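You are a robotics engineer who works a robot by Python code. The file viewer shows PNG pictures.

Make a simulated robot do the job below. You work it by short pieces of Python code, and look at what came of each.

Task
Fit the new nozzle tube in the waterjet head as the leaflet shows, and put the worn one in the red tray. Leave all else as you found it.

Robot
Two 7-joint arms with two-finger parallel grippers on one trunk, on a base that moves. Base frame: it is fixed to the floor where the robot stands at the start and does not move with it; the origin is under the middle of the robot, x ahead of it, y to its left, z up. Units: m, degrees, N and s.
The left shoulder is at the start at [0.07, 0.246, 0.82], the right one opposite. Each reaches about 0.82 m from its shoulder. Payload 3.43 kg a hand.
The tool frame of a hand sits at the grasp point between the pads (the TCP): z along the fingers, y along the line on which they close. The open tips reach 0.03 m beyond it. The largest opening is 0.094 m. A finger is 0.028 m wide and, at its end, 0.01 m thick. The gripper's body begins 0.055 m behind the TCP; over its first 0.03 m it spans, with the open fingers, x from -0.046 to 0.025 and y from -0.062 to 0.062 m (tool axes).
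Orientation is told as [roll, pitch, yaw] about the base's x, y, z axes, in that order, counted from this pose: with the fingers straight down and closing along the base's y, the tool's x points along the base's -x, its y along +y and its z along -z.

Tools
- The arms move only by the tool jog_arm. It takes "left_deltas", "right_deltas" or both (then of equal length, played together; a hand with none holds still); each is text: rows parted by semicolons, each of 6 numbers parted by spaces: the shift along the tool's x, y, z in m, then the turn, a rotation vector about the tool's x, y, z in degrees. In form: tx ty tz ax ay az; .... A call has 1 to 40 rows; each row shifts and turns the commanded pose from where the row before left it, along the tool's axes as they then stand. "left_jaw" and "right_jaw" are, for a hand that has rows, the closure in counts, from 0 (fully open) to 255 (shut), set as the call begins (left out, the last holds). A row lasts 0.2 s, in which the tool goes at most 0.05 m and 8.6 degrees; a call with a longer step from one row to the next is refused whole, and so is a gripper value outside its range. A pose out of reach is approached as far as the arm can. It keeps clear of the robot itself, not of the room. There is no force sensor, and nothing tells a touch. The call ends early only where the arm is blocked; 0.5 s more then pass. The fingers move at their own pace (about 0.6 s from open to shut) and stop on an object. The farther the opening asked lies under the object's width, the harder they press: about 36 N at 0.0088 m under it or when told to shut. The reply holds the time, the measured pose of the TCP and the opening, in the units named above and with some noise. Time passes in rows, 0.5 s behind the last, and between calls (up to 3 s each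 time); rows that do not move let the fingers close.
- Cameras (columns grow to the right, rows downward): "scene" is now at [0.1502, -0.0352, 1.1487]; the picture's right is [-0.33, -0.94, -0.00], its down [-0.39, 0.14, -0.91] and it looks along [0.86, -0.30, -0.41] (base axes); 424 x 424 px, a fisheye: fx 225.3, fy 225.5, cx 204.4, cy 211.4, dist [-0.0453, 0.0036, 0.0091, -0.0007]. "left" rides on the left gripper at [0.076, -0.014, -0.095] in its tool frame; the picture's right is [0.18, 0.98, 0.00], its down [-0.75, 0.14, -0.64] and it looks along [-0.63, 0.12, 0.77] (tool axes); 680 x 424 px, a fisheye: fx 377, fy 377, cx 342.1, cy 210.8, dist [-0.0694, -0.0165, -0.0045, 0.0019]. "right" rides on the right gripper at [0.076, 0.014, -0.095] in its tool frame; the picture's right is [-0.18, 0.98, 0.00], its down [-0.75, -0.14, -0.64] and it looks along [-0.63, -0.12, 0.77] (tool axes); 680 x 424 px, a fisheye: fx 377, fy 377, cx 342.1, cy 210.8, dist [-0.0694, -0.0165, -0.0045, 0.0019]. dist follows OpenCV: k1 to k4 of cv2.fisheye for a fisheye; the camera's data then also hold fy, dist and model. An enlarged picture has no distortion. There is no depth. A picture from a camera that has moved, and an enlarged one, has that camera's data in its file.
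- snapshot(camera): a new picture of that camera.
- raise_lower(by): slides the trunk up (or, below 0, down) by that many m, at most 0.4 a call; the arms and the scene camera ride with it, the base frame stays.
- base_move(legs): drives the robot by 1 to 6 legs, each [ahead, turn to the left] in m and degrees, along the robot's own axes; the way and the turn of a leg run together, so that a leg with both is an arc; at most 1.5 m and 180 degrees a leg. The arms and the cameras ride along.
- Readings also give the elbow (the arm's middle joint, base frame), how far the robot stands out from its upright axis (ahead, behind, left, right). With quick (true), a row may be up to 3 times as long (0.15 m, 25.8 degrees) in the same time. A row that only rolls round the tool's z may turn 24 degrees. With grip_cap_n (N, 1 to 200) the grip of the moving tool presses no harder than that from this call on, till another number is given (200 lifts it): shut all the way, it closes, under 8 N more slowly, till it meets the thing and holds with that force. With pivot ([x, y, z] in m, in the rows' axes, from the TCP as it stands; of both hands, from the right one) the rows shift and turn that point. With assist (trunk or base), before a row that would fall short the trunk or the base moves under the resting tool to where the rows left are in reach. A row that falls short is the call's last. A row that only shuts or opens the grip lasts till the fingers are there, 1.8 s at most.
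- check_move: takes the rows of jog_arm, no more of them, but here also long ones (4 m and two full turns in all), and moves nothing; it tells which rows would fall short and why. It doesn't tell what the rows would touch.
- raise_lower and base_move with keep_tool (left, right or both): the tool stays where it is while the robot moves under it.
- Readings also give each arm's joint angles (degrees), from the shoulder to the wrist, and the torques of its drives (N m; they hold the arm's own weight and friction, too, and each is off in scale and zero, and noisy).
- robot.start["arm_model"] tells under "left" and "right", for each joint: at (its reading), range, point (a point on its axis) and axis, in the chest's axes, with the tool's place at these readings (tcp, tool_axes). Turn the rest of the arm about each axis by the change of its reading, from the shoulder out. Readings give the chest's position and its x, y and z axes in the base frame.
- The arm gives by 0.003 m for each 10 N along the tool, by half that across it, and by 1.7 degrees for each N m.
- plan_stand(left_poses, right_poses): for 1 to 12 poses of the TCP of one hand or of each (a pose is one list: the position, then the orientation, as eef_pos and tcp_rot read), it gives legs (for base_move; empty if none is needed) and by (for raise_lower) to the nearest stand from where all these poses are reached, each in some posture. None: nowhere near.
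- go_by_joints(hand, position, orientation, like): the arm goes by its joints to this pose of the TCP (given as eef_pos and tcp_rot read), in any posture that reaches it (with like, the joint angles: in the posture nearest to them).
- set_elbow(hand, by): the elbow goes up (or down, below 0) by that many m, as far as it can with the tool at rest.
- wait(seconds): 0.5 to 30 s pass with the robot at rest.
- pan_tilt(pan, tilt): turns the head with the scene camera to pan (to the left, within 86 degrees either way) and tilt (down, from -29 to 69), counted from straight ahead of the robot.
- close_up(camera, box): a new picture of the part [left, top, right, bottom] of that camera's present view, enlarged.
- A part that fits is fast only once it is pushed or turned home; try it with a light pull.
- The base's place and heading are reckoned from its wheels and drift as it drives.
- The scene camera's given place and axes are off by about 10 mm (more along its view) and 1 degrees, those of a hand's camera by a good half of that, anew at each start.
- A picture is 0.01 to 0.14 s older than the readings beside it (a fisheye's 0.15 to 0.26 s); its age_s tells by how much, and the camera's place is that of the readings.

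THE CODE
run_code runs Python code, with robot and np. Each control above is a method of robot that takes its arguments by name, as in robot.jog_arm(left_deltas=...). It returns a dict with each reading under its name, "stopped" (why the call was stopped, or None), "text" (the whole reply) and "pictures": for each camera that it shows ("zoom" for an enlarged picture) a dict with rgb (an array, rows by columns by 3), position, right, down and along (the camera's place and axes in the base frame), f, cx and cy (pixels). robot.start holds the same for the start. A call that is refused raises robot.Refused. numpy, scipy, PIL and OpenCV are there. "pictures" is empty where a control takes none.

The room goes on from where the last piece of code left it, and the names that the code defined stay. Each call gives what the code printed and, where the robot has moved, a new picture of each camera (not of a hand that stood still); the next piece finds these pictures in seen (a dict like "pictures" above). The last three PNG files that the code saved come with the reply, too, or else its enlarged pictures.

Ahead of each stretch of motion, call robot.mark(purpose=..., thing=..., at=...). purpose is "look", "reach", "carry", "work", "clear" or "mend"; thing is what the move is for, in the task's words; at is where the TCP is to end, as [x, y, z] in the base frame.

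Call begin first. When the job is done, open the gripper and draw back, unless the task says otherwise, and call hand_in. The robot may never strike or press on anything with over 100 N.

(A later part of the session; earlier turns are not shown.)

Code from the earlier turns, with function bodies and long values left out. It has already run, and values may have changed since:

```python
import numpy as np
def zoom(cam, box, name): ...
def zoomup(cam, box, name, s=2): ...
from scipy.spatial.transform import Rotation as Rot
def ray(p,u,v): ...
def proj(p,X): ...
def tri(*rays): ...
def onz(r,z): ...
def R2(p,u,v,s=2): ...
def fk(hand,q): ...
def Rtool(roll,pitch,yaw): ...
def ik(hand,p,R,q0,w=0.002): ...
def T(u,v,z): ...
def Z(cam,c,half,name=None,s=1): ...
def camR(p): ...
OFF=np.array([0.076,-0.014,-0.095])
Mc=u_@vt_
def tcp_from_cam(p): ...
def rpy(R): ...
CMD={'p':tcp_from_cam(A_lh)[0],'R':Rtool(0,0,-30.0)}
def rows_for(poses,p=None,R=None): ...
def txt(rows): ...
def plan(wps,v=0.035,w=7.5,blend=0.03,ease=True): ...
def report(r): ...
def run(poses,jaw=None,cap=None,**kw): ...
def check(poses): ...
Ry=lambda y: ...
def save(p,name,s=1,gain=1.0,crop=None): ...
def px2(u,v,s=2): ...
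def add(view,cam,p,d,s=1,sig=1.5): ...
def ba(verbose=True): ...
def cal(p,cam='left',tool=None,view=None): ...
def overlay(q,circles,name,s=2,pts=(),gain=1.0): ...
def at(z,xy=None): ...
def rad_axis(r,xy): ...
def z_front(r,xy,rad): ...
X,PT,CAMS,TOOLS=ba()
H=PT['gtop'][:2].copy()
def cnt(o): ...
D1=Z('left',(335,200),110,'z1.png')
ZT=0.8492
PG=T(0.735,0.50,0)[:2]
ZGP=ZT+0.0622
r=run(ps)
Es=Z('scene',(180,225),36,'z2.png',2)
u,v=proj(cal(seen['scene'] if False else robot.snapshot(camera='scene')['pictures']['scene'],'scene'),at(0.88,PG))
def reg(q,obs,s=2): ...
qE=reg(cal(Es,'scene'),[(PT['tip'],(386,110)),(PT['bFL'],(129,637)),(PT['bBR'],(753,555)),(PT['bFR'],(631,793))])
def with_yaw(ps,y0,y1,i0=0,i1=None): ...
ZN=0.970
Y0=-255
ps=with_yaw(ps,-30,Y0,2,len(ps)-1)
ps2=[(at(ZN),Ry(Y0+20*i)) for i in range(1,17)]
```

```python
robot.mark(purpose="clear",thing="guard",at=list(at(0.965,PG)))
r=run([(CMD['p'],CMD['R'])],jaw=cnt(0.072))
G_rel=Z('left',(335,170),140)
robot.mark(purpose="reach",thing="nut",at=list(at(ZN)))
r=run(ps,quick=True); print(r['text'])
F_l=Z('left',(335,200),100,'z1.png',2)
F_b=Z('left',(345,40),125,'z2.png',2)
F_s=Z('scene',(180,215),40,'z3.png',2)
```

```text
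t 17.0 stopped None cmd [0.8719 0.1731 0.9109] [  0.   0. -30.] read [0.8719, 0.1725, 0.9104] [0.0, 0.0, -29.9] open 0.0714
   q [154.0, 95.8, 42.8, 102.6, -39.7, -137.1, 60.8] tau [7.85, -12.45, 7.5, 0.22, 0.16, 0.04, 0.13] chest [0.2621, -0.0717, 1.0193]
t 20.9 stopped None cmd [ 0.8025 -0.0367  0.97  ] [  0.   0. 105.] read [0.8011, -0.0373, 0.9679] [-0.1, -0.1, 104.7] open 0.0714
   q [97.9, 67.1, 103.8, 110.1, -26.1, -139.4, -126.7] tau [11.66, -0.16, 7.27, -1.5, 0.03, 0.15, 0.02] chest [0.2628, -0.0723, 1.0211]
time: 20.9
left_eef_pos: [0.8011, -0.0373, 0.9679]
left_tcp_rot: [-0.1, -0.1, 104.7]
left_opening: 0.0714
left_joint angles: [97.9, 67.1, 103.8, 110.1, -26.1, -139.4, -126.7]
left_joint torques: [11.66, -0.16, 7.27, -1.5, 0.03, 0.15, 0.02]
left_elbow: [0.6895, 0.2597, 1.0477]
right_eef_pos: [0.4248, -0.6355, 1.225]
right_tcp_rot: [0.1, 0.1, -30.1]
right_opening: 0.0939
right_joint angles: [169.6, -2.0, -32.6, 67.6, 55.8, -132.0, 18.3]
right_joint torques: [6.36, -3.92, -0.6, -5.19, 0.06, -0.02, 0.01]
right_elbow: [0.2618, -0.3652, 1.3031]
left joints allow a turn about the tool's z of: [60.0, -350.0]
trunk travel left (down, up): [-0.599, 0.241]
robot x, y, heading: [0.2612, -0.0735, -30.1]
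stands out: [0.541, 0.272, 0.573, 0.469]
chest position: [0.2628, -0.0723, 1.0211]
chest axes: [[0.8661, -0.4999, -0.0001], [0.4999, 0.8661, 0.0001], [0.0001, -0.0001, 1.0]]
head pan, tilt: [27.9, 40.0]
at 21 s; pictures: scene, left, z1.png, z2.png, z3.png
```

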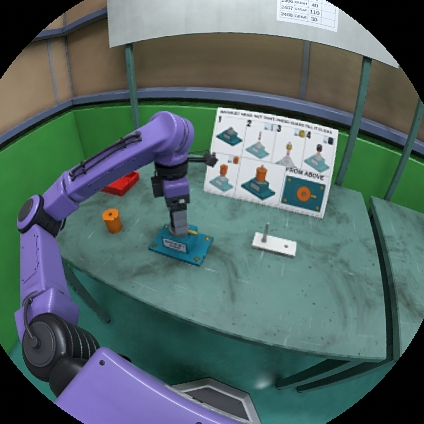

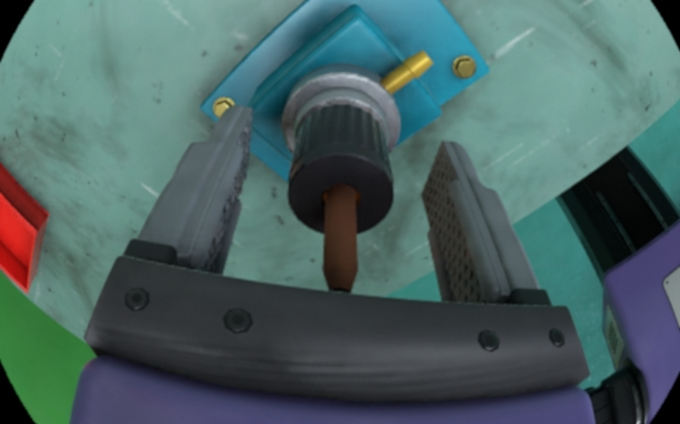

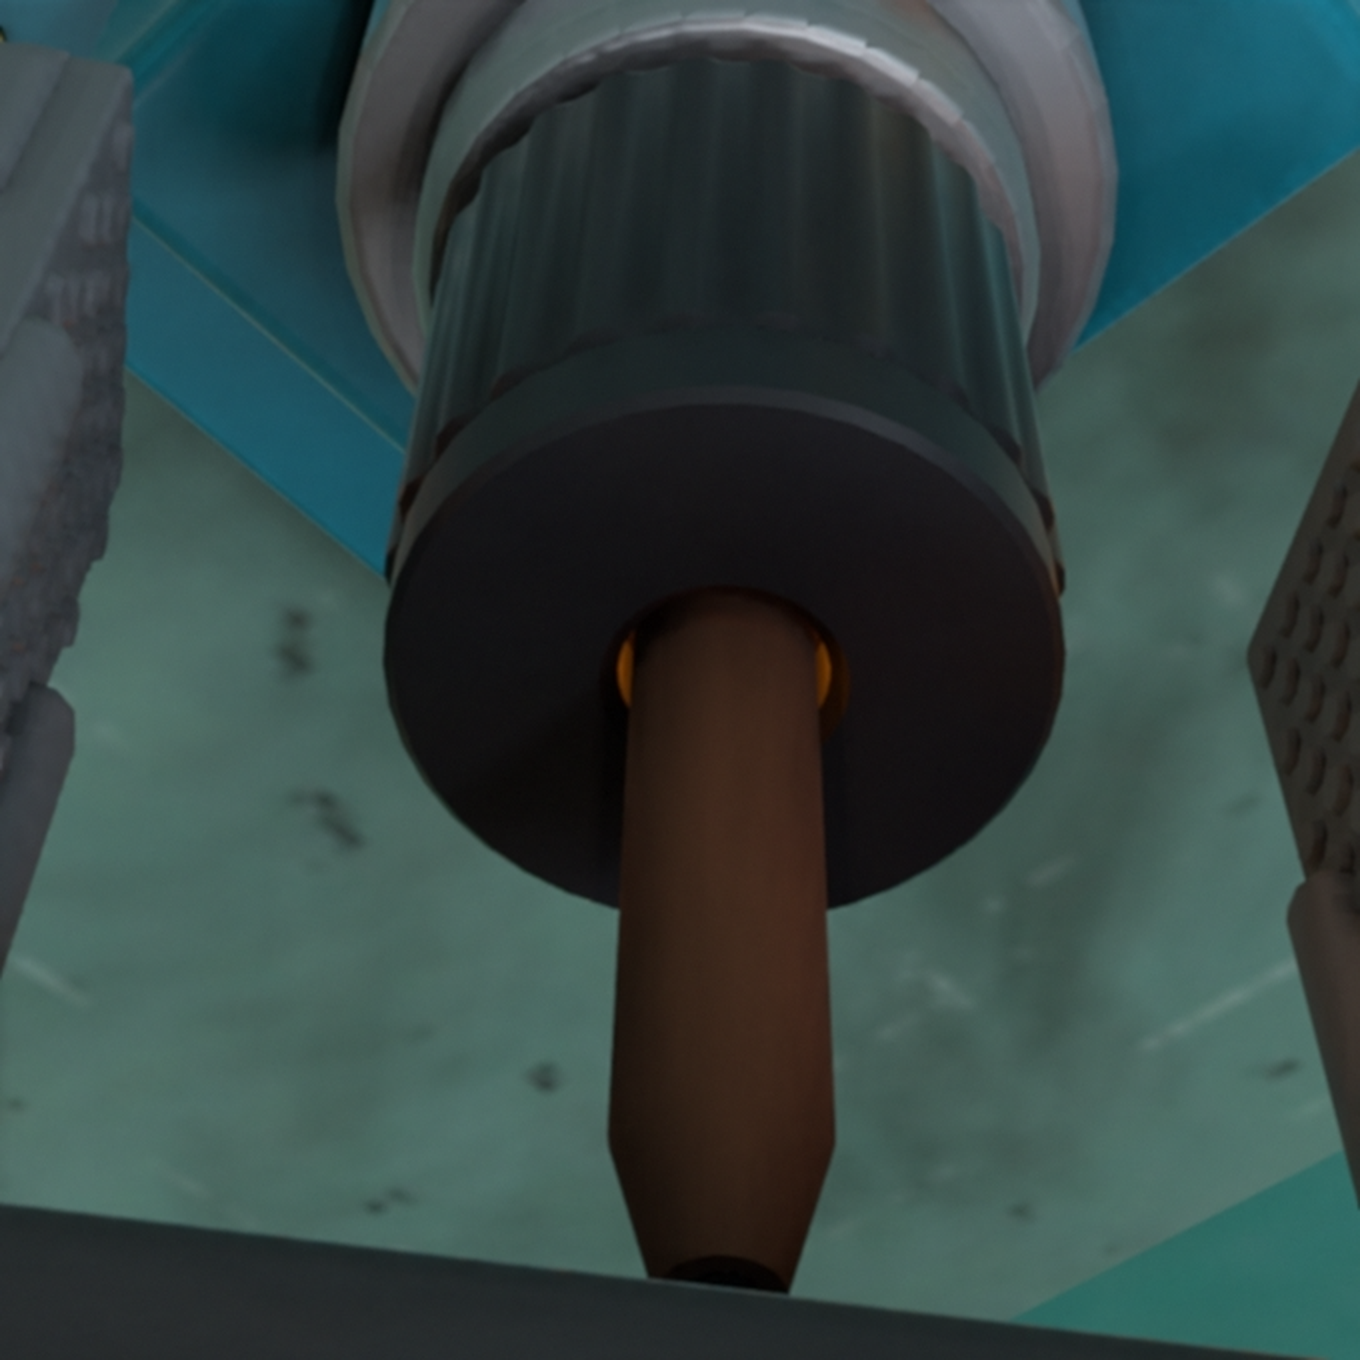

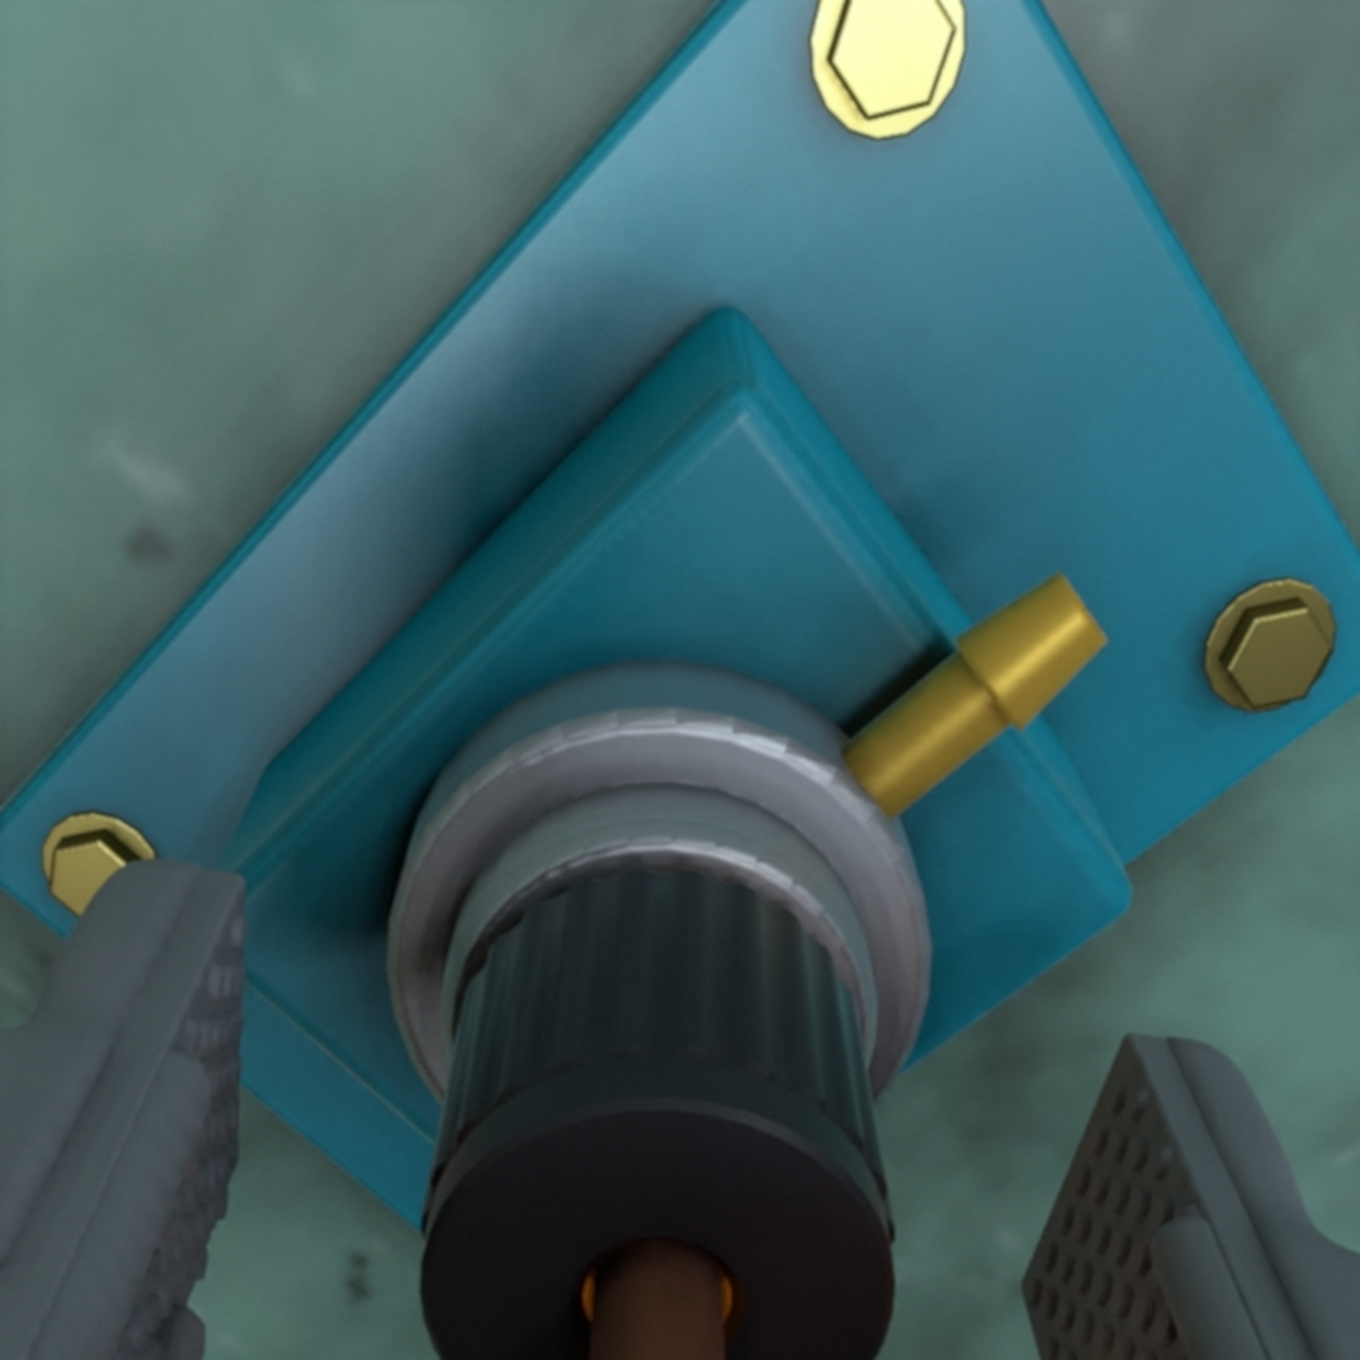

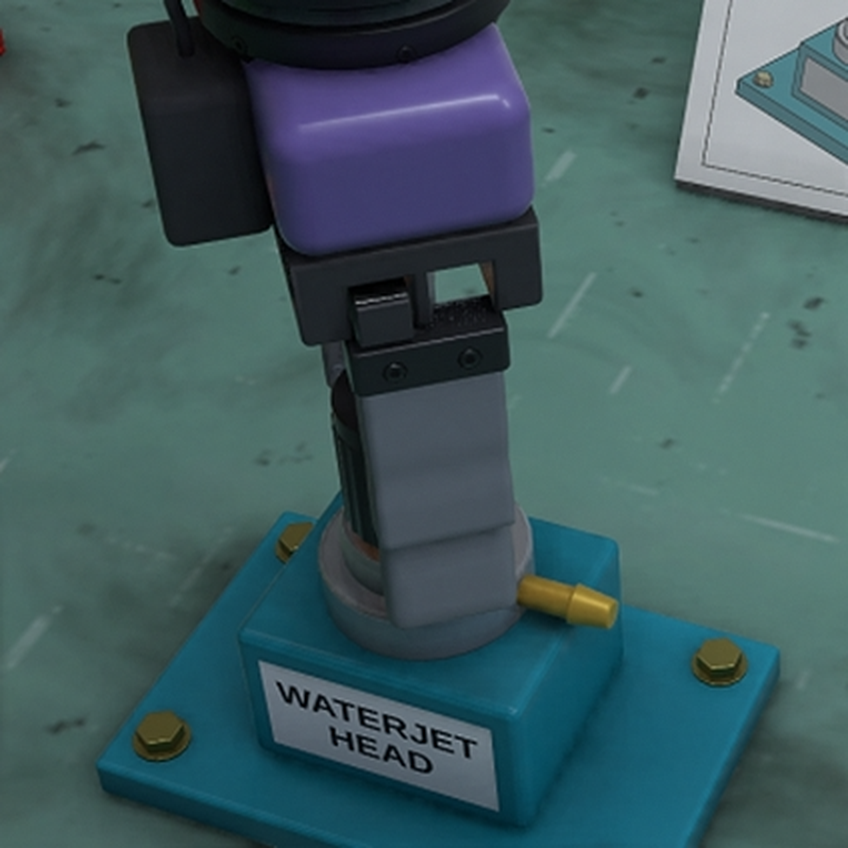

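```python
add('F','left',F_b,{'bBR':(893,46),'bFR':(1272,660)},2)
add('F','left',F_b,{'bBL':(89,880)},2,3)
add('F','left',F_l,{'tip':(720,1276)},2,3)
F_tray=Z('left',(30,235),60,'z1.png')
X,PT,CAMS,TOOLS=ba()
P,R=TOOLS['F']; print('tool',P,rpy(R),tcp_from_cam(F_l)[0]); print('tip in tool',R.T@(PT['tip']-P))
q=cal(F_l,view='F'); H=PT['gtop'][:2].copy()
overlay(q,[(at(0.9672),0.0168),(at(0.9672),0.0063),(at(0.932),0.018)],'z2.png',2,gain=1.6)
```

```text
cost 21.401595261670572 hand mm [-1.2545 -0.799   0.4726] sd [0.6734 0.3415 0.8827] deg [-0.2986  0.1947 -0.1302] sd [0.1558 0.1114 0.1139]
scene [-4.2592  9.7332 11.2554] [-0.5216 -0.9507  0.1315] fing [-0.2722  0.498  -0.0418]
A [-0.03 -0.48  0.21] [ 0.    0.   -0.05]
S [ 0.02 -0.23 -0.02] [-0.01  0.   -0.01]
B [-0.01 -0.31 -1.24] [ 0.01 -0.01 -0.  ]
SB [-0.01  0.23  0.02] [ 0.01 -0.    0.01]
C [-0.21  0.04  0.33] [-0.02  0.    0.04]
F [0.24 0.73 0.74] [-0.01  0.01  0.01]
bBL [0.8612 0.0061 0.8642] [0.6 0.6 1.1]
bBR [ 0.8128 -0.1089  0.8642] [0.5 0.5 1.1]
bFL [0.7927 0.0348 0.8642] [0.6 0.6 1.1]
bFR [ 0.7445 -0.08    0.8642] [0.5 0.5 1.1]
gtop [ 0.8027 -0.037   0.9747] [0.5 0.4 1. ]
hBL [ 0.8296 -0.2439  0.8618] [0.9 0.6 1.2]
hBR [ 0.7835 -0.3546  0.8618] [1.  0.8 1.3]
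hFL [ 0.7838 -0.2248  0.8617] [0.7 0.6 1.2]
hFR [ 0.7378 -0.3355  0.8617] [0.9 0.8 1.3]
hole [ 0.7714 -0.3196  0.8618] [0.9 0.8 1.3]
ntip [ 0.7961 -0.2601  0.9274] [0.7 0.6 1.2]
tBL [1.2124 0.3148 0.8807] [3.4 2.7 2.1]
tBR [1.1411 0.1416 0.8807] [2.9 1.7 2.1]
tFL [1.1005 0.3593 0.8807] [2.8 2.8 2.1]
tFR [1.0292 0.1864 0.8807] [2.3 1.7 2.1]
tFRb [1.0337 0.1943 0.8472] [3.2 2.3 3. ]
tip [ 0.8028 -0.0371  1.005 ] [0.4 0.4 0.9]
[('A', 'tip', np.float64(0.39)), ('A', 'gtop', np.float64(0.4)), ('A', 'bFL', np.float64(0.7)), ('A', 'bBR', np.float64(0.79)), ('A', 'tFR', np.float64(0.37)), ('A', 'tBL', np.float64(0.36)), ('A', 'tBR', np.float64(0.62)), ('A', 'tFRb', np.float64(0.49)), ('S', 'tip', np.float64(0.62)), ('S', 'gtop', np.float64(0.41)), ('S', 'bBR', np.float64(0.39)), ('S', 'tFR', np.float64(0.59)), ('S', 'tFL', np.float64(0.69)), ('S', 'tBL', np.float64(0.39)), ('S', 'tBR', np.float64(0.45)), ('S', 'tFRb', np.float64(0.38)), ('B', 'hFL', np.float64(0.52)), ('B', 'tFL', np.float64(0.64)), ('B', 'tBL', np.float64(0.43)), ('B', 'tBR', np.float64(0.38)), ('B', 'tFRb', np.float64(0.36)), ('SB', 'F++', np.float64(0.41)), ('SB', 'F-+', np.float64(0.54)), ('SB', 'F+-', np.float64(0.54)), ('C', 'tFR', np.float64(0.5)), ('C', 'tBL', np.float64(1.15)), ('C', 'tFRb', np.float64(0.61)), ('F', 'bBL', np.float64(0.58))]
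tool [ 0.802  -0.0378  0.9692] [ -0.0842  -0.0469 104.7534] [ 0.8018 -0.0385  0.9684]
tip in tool [-0.0005 -0.0011 -0.0359]
at 21 s; pictures: z1.png, z2.png
```

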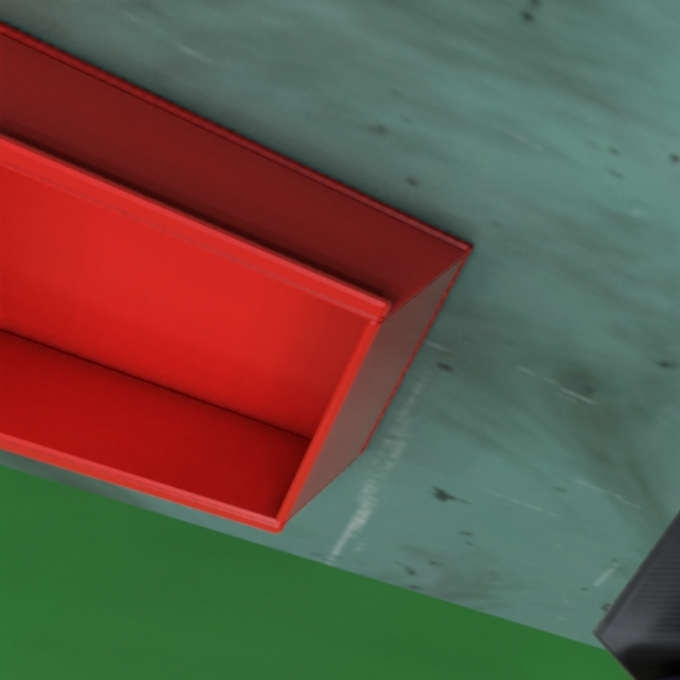

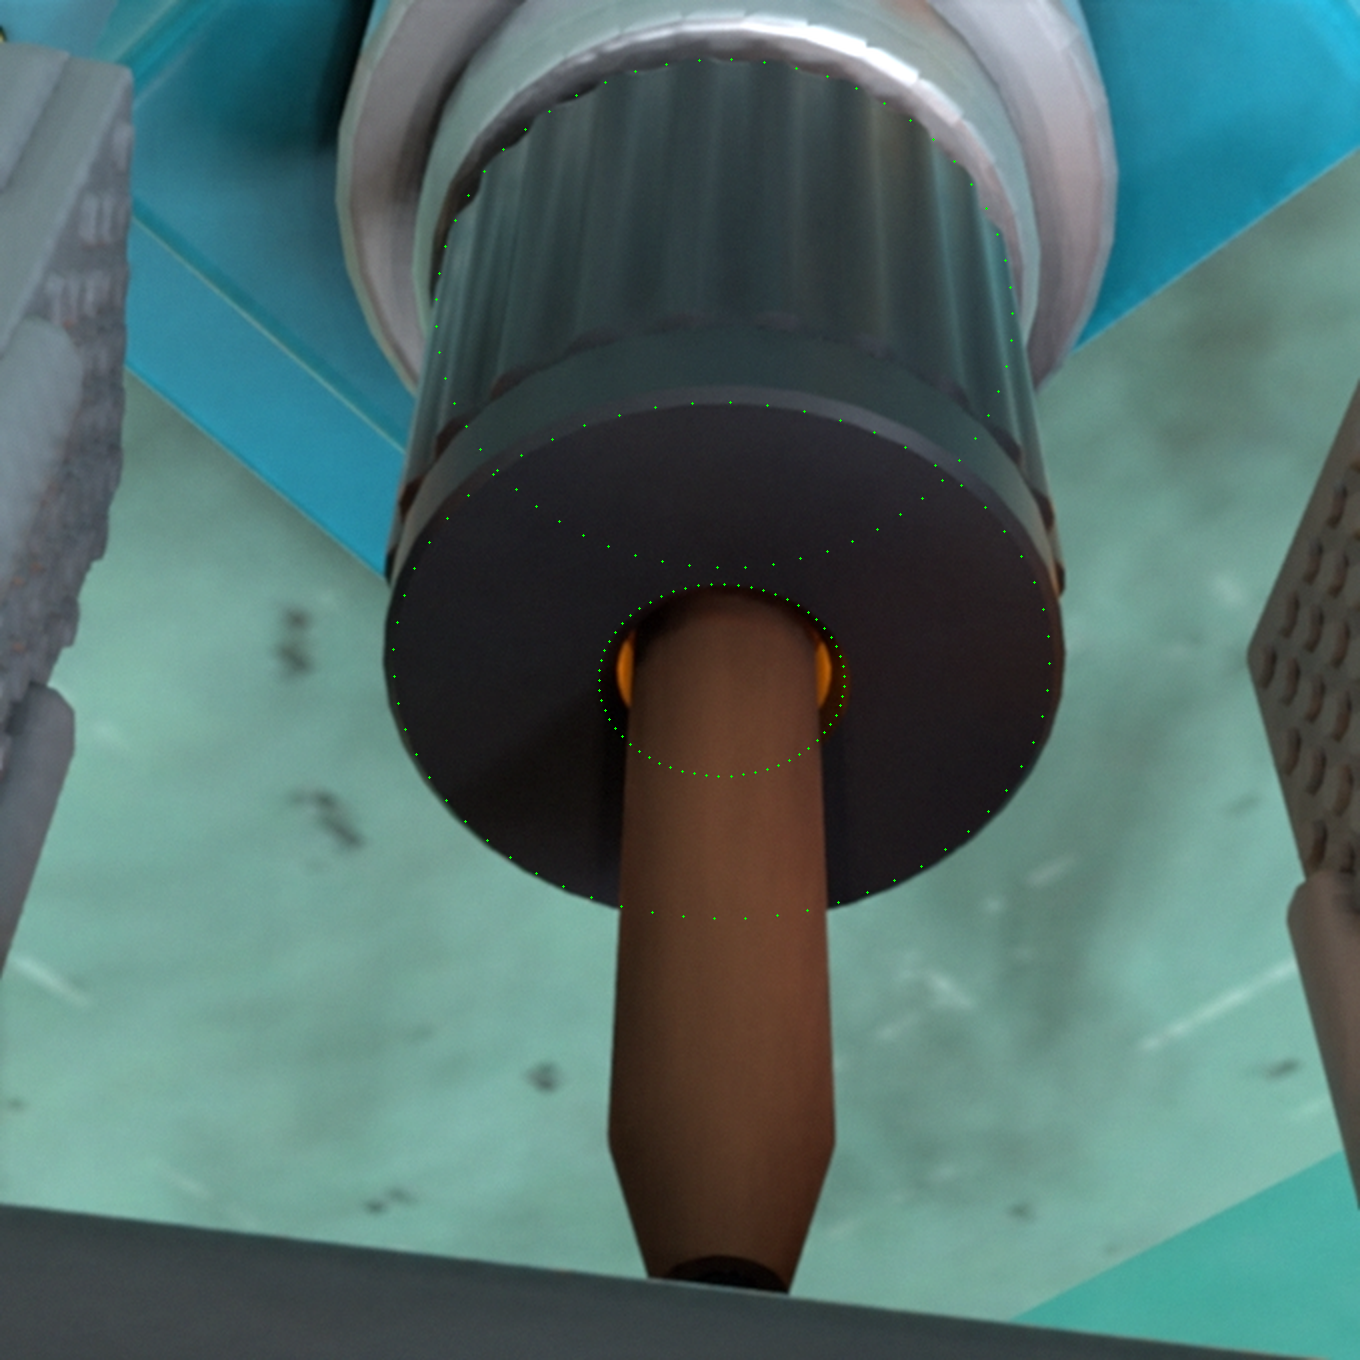

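```python
def toolcam(p):
    q=dict(p); C=Mc@Rot.from_rotvec(X[3:6]).as_matrix(); q['position']=OFF+X[:3]; q['right'],q['down'],q['along']=C[:,0],C[:,1],C[:,2]; return q
print('guard hole in tool while held',onz(ray(toolcam(D1),368,325),0.0068))
Hc=np.array([0.8030,-0.0364]); ZT=0.8484
robot.mark(purpose="reach",thing="nut",at=list(at(ZN,Hc)))
r=run([(at(ZN,Hc),Ry(Y0))]*4,jaw=cnt(0.025))
N0=Z('left',(335,200),100,'z1.png')
robot.mark(purpose="work",thing="nut",at=list(at(ZN,Hc)))
r=run([(at(ZN,Hc),Ry(Y0+a)) for a in (6,16,30,45)])
N1=Z('left',(335,200),100,'z2.png')
save(N0,'z1.png',1,1.8);save(N1,'z2.png',1,1.8)
```

```text
guard hole in tool while held [-0.0016  0.0004  0.0068]
t 22.3 stopped None cmd [ 0.803  -0.0364  0.97  ] [  0.   0. 105.] read [0.8031, -0.038, 0.9691] [-0.2, -0.1, 104.8] open 0.0352
   q [98.0, 67.1, 103.7, 109.9, -26.0, -139.5, -126.7] tau [11.92, -0.68, 7.28, -1.51, 0.02, 0.05, 0.07] chest [0.2627, -0.0723, 1.0211]
t 23.6 stopped None cmd [ 0.803  -0.0364  0.97  ] [  0.   0. 150.] read [0.8032, -0.038, 0.9692] [-0.1, -0.2, 149.9] open 0.0343
   q [108.0, 67.5, 92.3, 109.7, -27.4, -133.5, -86.6] tau [11.61, -1.61, 6.97, -1.65, 0.16, 0.12, 0.14] chest [0.2628, -0.0723, 1.0211]
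at 24 s; pictures: scene, left, z1.png, z2.png
```

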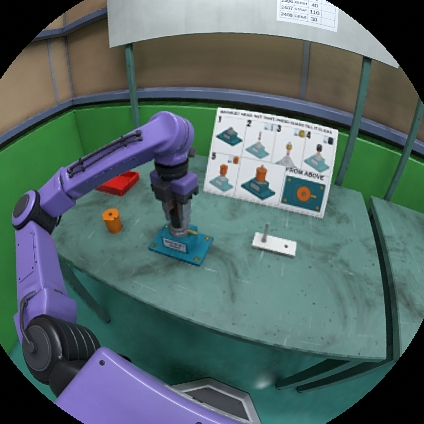

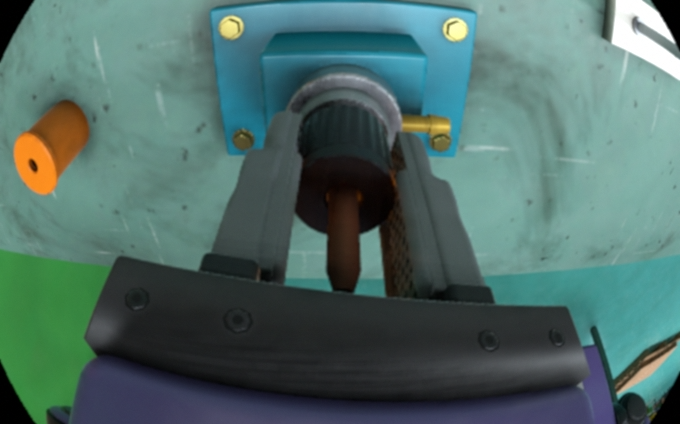

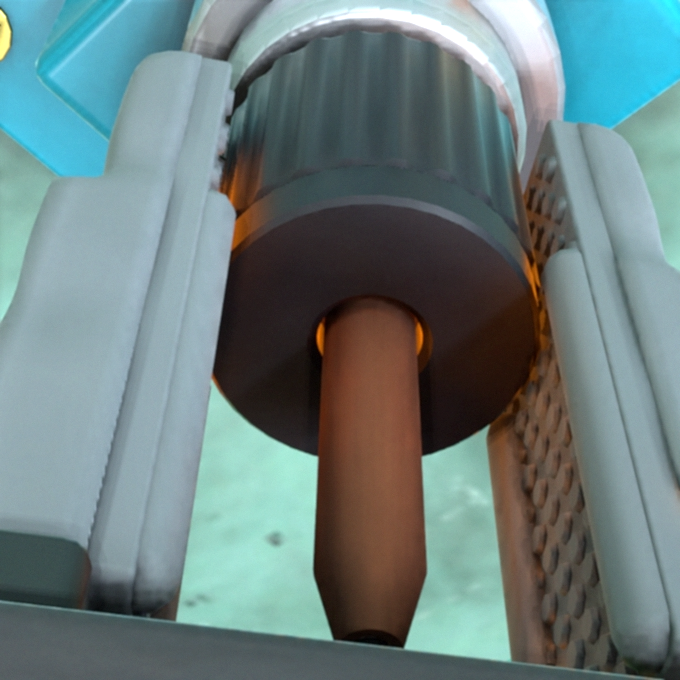

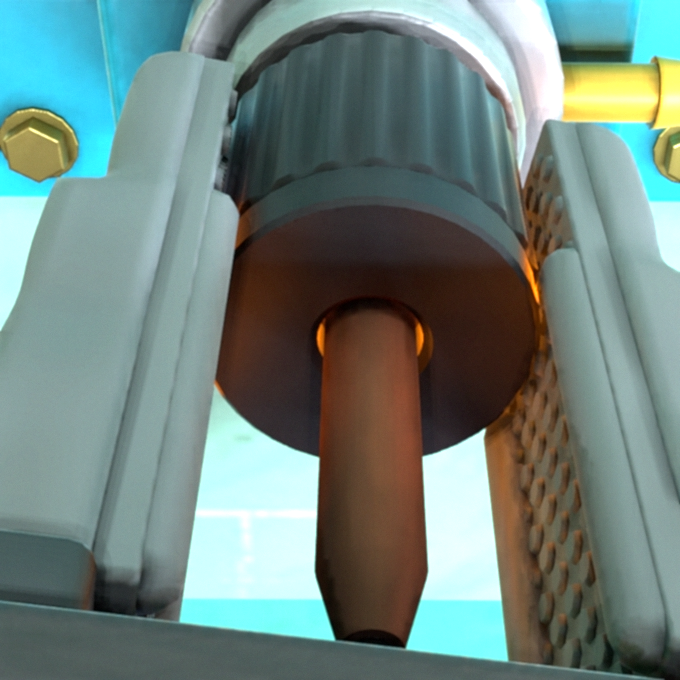

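```python
def turn(y0,y1,z0,z1,xy,step=22):
    n=int(np.ceil(abs(y1-y0)/step+1)); wt=np.ones(n); wt[0]=0.5; wt[-1]=0.5; c=np.cumsum(wt)/wt.sum()
    return [(at(z0+(z1-z0)*f,xy),Ry(y0+(y1-y0)*f)) for f in c]
ps=turn(-210,75,ZN,ZN+0.003,Hc); check(ps)
try: r=run(ps)
except robot.Refused as e:
    print('refused',e); r=run(ps,quick=True)
print([l for l in r['text'].split('\n') if 'allow' in l])
N2=Z('left',(335,200),100); save(N2,'z1.png',1,1.8)
N2s=Z('scene',(180,215),36,'z2.png',2)
print(tcp_from_cam(N0)[0],tcp_from_cam(N1)[0],tcp_from_cam(N2)[0])
```

```text
14 rows: every row is in reach
t 27.0 stopped None cmd [ 0.803  -0.0364  0.973 ] [ 0.  0. 75.] read [0.8025, -0.0372, 0.9708] [0.0, -0.2, 74.9] open 0.0343
   q [156.7, 54.8, 34.1, 109.5, -25.9, -102.6, 172.4] tau [12.39, -6.72, 7.33, -5.29, 0.12, 0.11, 0.03] chest [0.2627, -0.0728, 1.0176]
["left joints allow a turn about the tool's z of: [360.0, -20.0]"]
[ 0.8017 -0.0376  0.969 ] [ 0.8028 -0.0381  0.969 ] [ 0.8028 -0.0382  0.971 ]
at 27 s; pictures: scene, left, z1.png, z2.png
```

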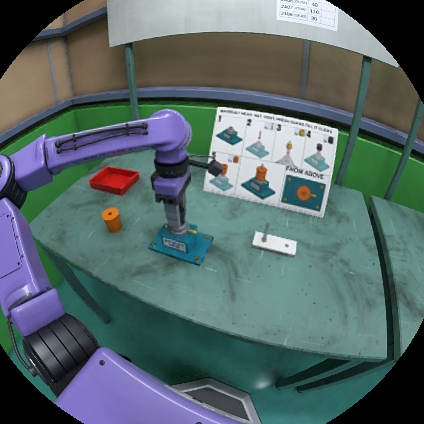

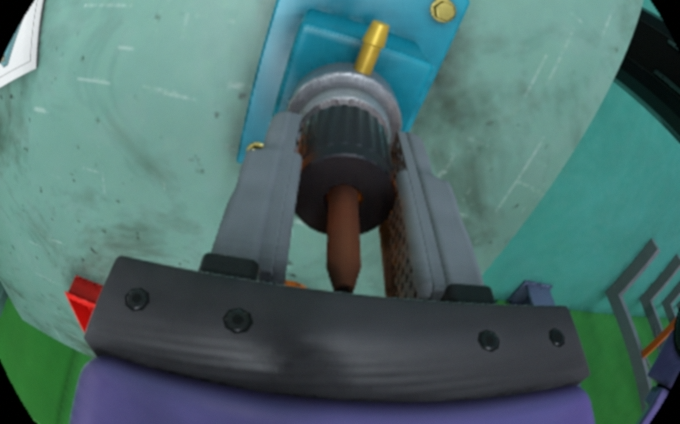

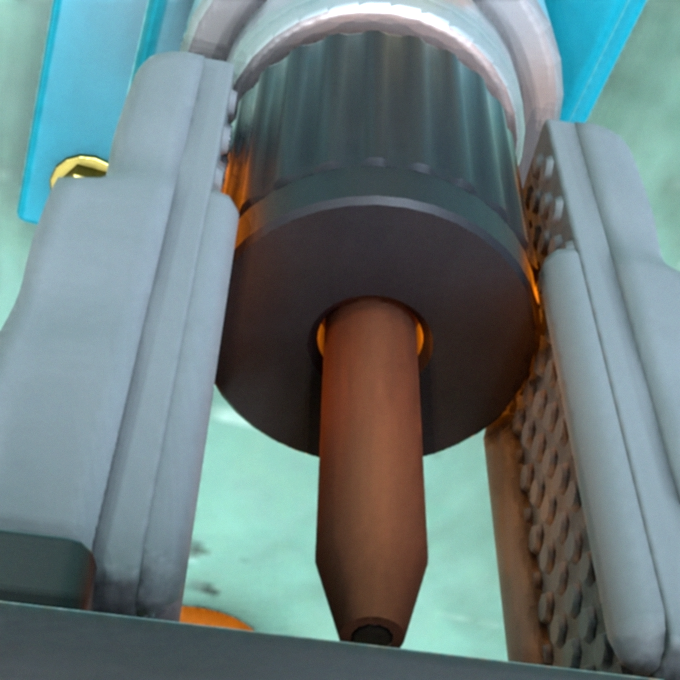

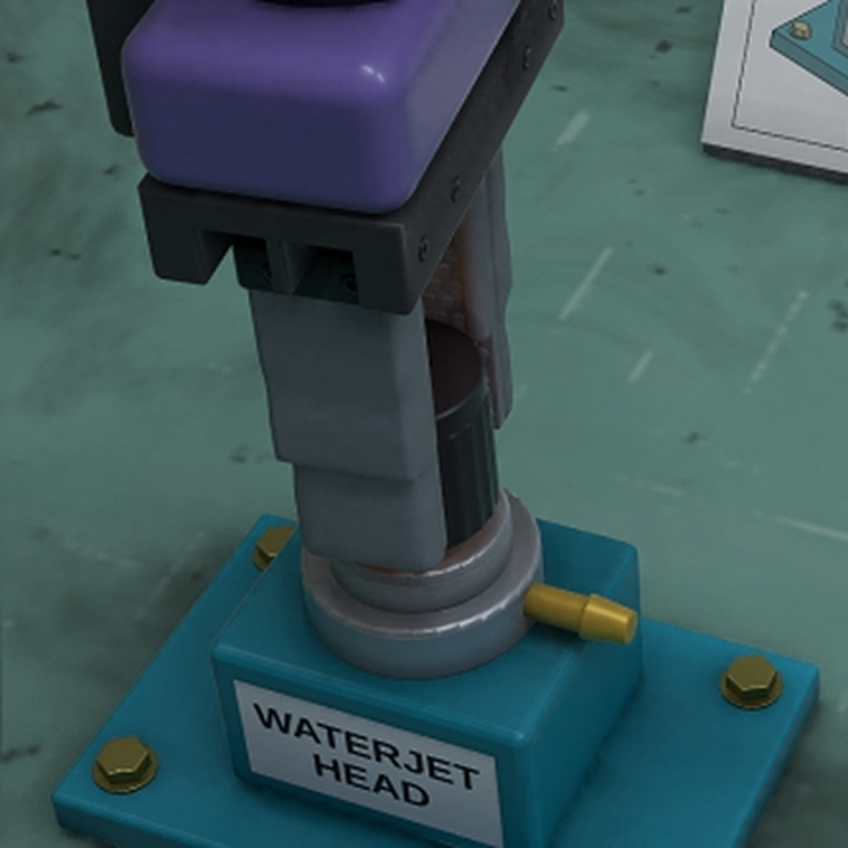

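```python
r=run([(at(ZN+0.005,Hc),Ry(75)),(at(ZN+0.007,Hc),Ry(75))])
N3=Z('left',(335,200),100); save(N3,'z1.png',1,1.8)
N3s=Z('scene',(180,215),36,'z2.png',2)
print(tcp_from_cam(N3)[0])
```

```text
t 27.7 stopped None cmd [ 0.803  -0.0364  0.977 ] [ 0.  0. 75.] read [0.8025, -0.0372, 0.9708] [0.0, -0.1, 74.9] open 0.0343
   q [157.1, 54.8, 33.9, 109.7, -25.8, -102.6, 172.4] tau [16.63, -6.64, 9.58, -7.92, -0.64, -0.64, 0.09] chest [0.2642, -0.0723, 1.0182]
[ 0.8029 -0.0382  0.971 ]
at 28 s; pictures: scene, z1.png, z2.png
```

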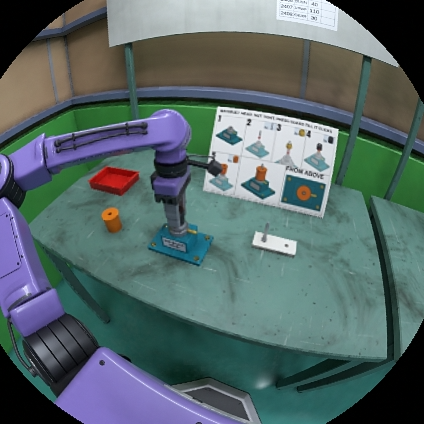

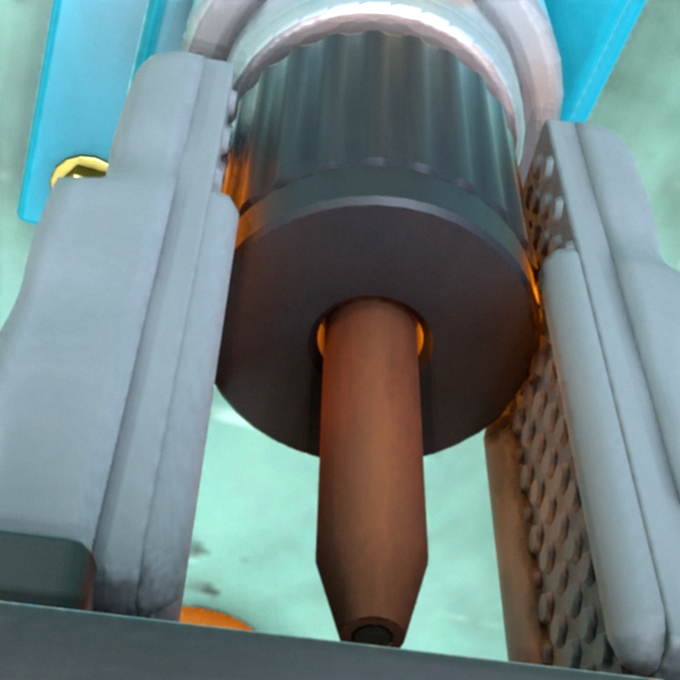

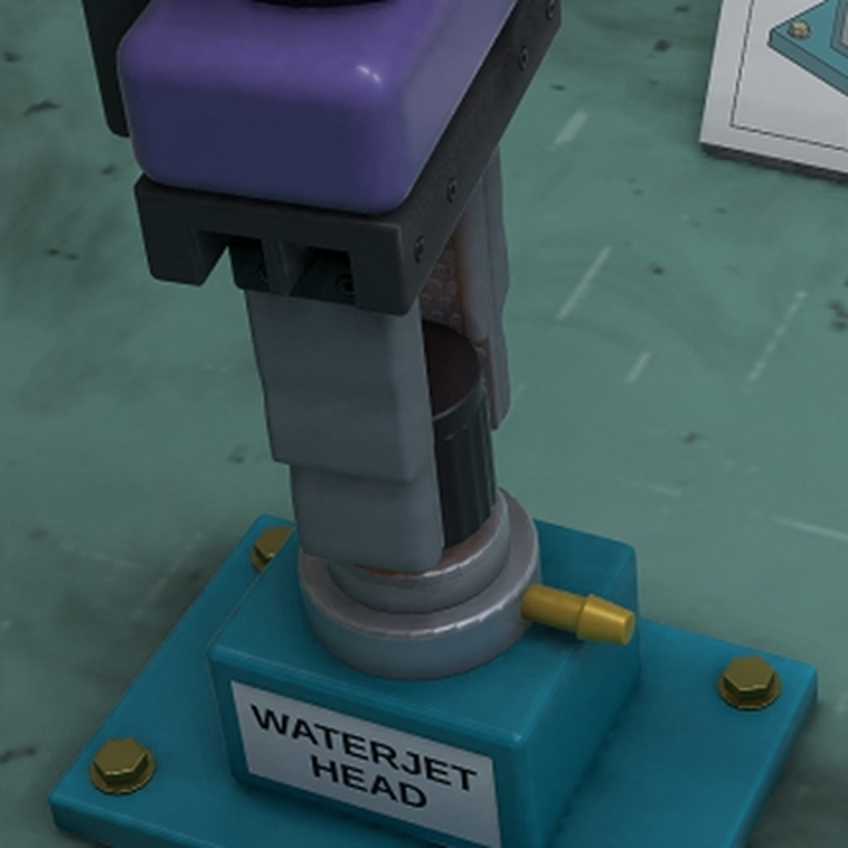

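```python
r=run([(at(0.972,Hc),Ry(75))])
robot.mark(purpose="reach",thing="nut",at=list(at(0.972,Hc)))
r=run([(CMD['p'],CMD['R'])],jaw=cnt(0.052))
r=run(turn(75,-270,0.972,0.972,Hc,step=23.5))
N4=Z('left',(335,200),100); save(N4,'z1.png',1,1.8)
r=run([(CMD['p'],CMD['R'])],jaw=cnt(0.025))
N5=Z('left',(335,200),100); save(N5,'z2.png',1,1.8)
robot.mark(purpose="work",thing="nut",at=list(at(0.977,Hc)))
r=run(turn(-270,70,0.973,0.978,Hc,step=23.5))
N6=Z('left',(335,200),100); save(N6,'z3.png',1,1.8)
print(tcp_from_cam(N6)[0])
```

```text
t 28.1 stopped None cmd [ 0.803  -0.0364  0.972 ] [ 0.  0. 75.] read [0.8025, -0.0372, 0.9708] [0.0, -0.1, 74.9] open 0.0343
   q [156.9, 54.6, 33.9, 109.5, -25.9, -102.4, 172.1] tau [11.76, -6.42, 7.12, -5.6, -0.08, -0.07, 0.0] chest [0.2615, -0.0721, 1.0183]
t 28.7 stopped None cmd [ 0.803  -0.0364  0.972 ] [ 0.  0. 75.] read [0.8034, -0.036, 0.9717] [0.0, -0.1, 74.9] open 0.0525
   q [157.1, 54.7, 33.8, 109.5, -25.8, -102.6, 172.1] tau [10.62, -5.51, 6.36, -4.23, 0.16, 0.08, 0.05] chest [0.2615, -0.0721, 1.0182]
t 32.4 stopped None cmd [ 0.803  -0.0364  0.972 ] [ 0.  0. 90.] read [0.8022, -0.037, 0.9712] [-0.1, -0.1, 89.9] open 0.0525
   q [101.6, 67.1, 100.2, 109.6, -25.6, -138.5, -142.5] tau [11.41, -1.78, 7.44, -1.72, 0.14, 0.09, 0.01] chest [0.2614, -0.0722, 1.0186]
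t 32.9 stopped None cmd [ 0.803  -0.0364  0.972 ] [ 0.  0. 90.] read [0.8025, -0.037, 0.9711] [-0.1, -0.1, 89.9] open 0.0355
   q [101.6, 67.1, 100.2, 109.6, -25.6, -138.4, -142.6] tau [11.63, -1.51, 7.07, -1.25, 0.19, 0.11, 0.07] chest [0.2616, -0.0721, 1.0186]
t 36.6 stopped None cmd [ 0.803  -0.0364  0.978 ] [ 0.  0. 70.] read [0.8037, -0.0366, 0.9723] [0.0, -0.1, 70.3] open 0.0355
   q [156.9, 54.9, 34.3, 109.6, -25.8, -102.9, 168.1] tau [14.48, -7.0, 9.75, -7.88, -0.29, -0.02, 0.13] chest [0.2631, -0.0705, 1.0197]
[ 0.8014 -0.0374  0.9728]
at 37 s; pictures: scene, left, z1.png, z2.png, z3.png
```

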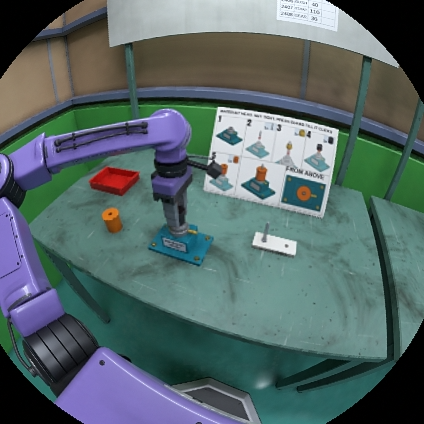

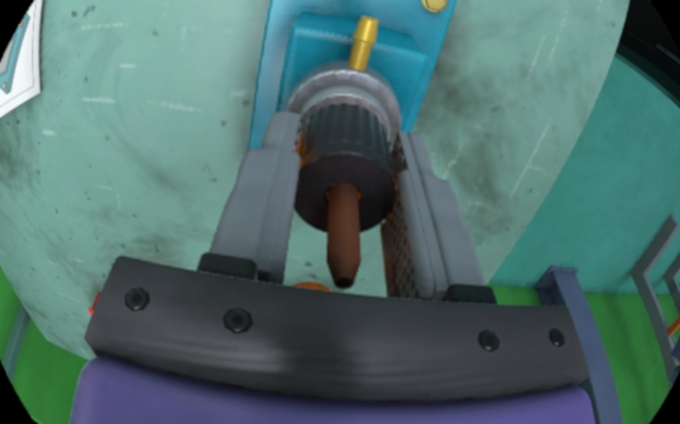

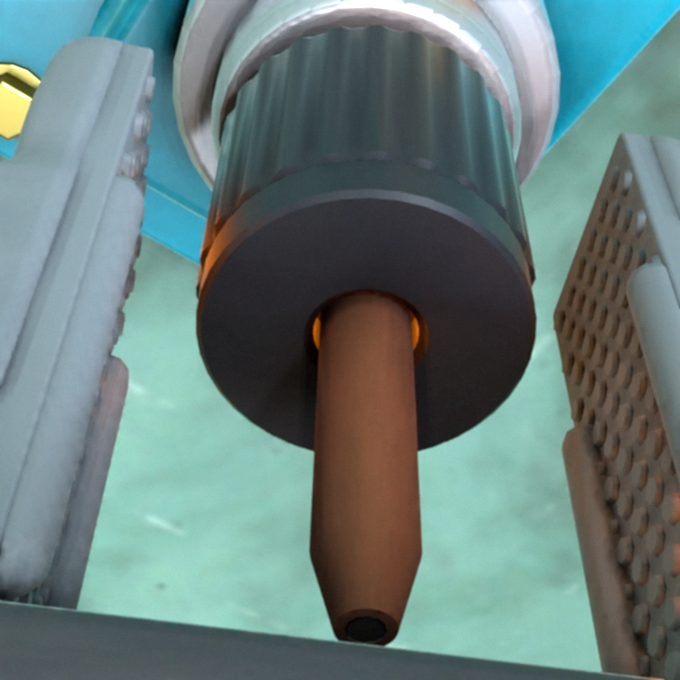

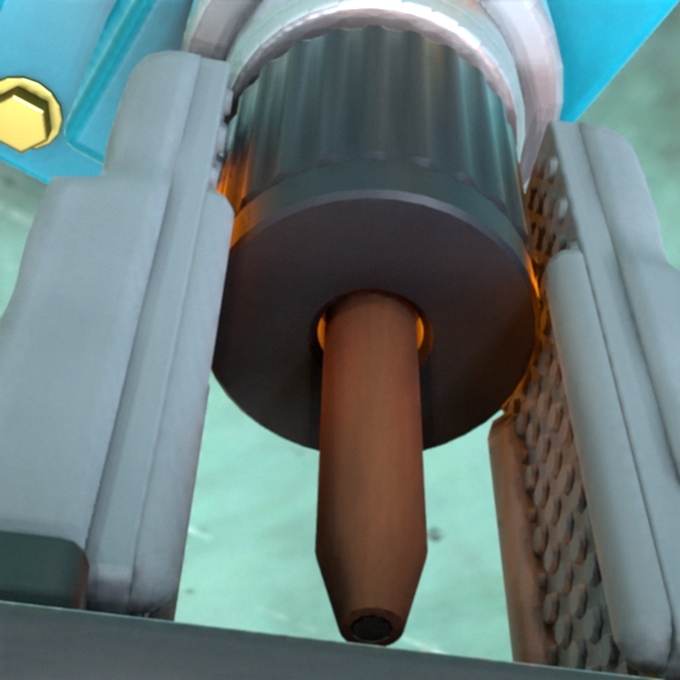

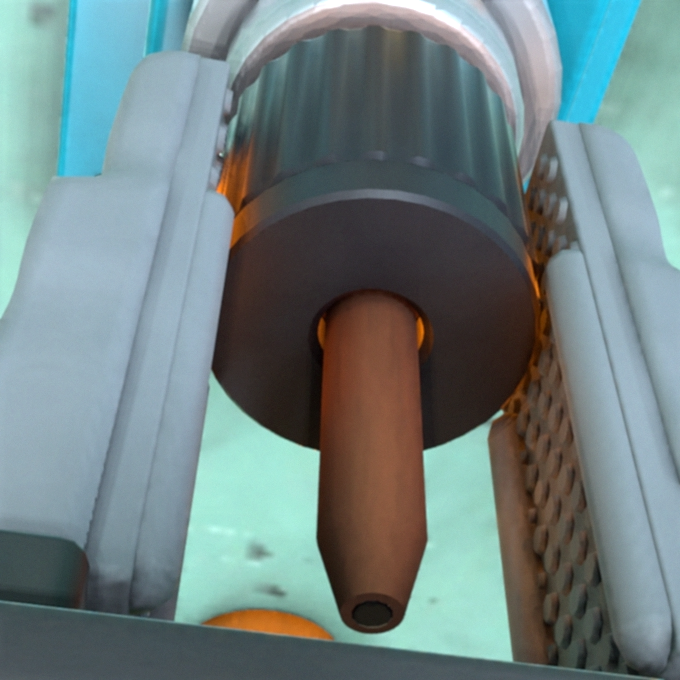

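```python
def stroke_open(z):
    robot.mark(purpose="reach",thing="nut",at=list(at(z,Hc)))
    run([(at(z,Hc),CMD['R'])])
    run([(CMD['p'],CMD['R'])],jaw=cnt(0.050))
    run(turn(70,-270,z,z,Hc,step=23.5))
    run([(CMD['p'],CMD['R'])],jaw=cnt(0.025))
    a=Z('left',(335,200),100); save(a,'z1.png',1,1.8)
    robot.mark(purpose="work",thing="nut",at=list(at(z+0.005,Hc)))
    r=run(turn(-270,70,z+0.001,z+0.005,Hc,step=23.5))
    b=Z('left',(335,200),100); save(b,'z2.png',1,1.8); print(tcp_from_cam(b)[0]); return a,b
N7,N8=stroke_open(0.9735)
```

```text
t 37.1 stopped None cmd [ 0.803  -0.0364  0.9735] [ 0.  0. 70.] read [0.8036, -0.0366, 0.9723] [-0.1, -0.1, 70.3] open 0.0355
   q [156.8, 54.9, 34.3, 109.5, -25.9, -102.8, 167.9] tau [11.17, -6.61, 7.34, -5.27, -0.09, 0.24, 0.01] chest [0.2617, -0.0722, 1.0193]
t 37.7 stopped None cmd [ 0.803  -0.0364  0.9735] [ 0.  0. 70.] read [0.8039, -0.0367, 0.9722] [-0.2, -0.2, 69.9] open 0.0503
   q [156.7, 54.9, 34.4, 109.4, -25.9, -102.9, 167.5] tau [10.46, -5.83, 6.52, -4.21, 0.11, 0.1, 0.01] chest [0.262, -0.0723, 1.0192]
t 41.5 stopped None cmd [ 0.803  -0.0364  0.9735] [ 0.  0. 90.] read [0.8031, -0.0366, 0.9721] [-0.3, -0.1, 90.0] open 0.0503
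   q [99.5, 67.1, 102.3, 109.8, -25.9, -139.1, -141.9] tau [12.1, -0.76, 6.87, -1.14, 0.21, 0.03, 0.08] chest [0.2621, -0.0716, 1.0215]
t 42.0 stopped None cmd [ 0.803  -0.0364  0.9735] [ 0.  0. 90.] read [0.8031, -0.0364, 0.9721] [-0.3, -0.1, 90.0] open 0.0349
   q [99.6, 67.1, 102.2, 109.8, -25.9, -139.0, -141.9] tau [11.56, -1.24, 7.0, -1.74, 0.27, 0.16, 0.05] chest [0.2621, -0.0716, 1.0214]
t 45.7 stopped None cmd [ 0.803  -0.0364  0.9785] [ 0.  0. 70.] read [0.8017, -0.0374, 0.9738] [-0.2, 0.0, 70.2] open 0.0349
   q [157.7, 54.5, 33.4, 109.6, -25.5, -102.3, 167.3] tau [15.19, -7.11, 9.02, -6.49, 0.02, 0.08, 0.14] chest [0.264, -0.0716, 1.0201]
[ 0.8023 -0.0377  0.9733]
at 46 s; pictures: scene, z1.png, z2.png
```

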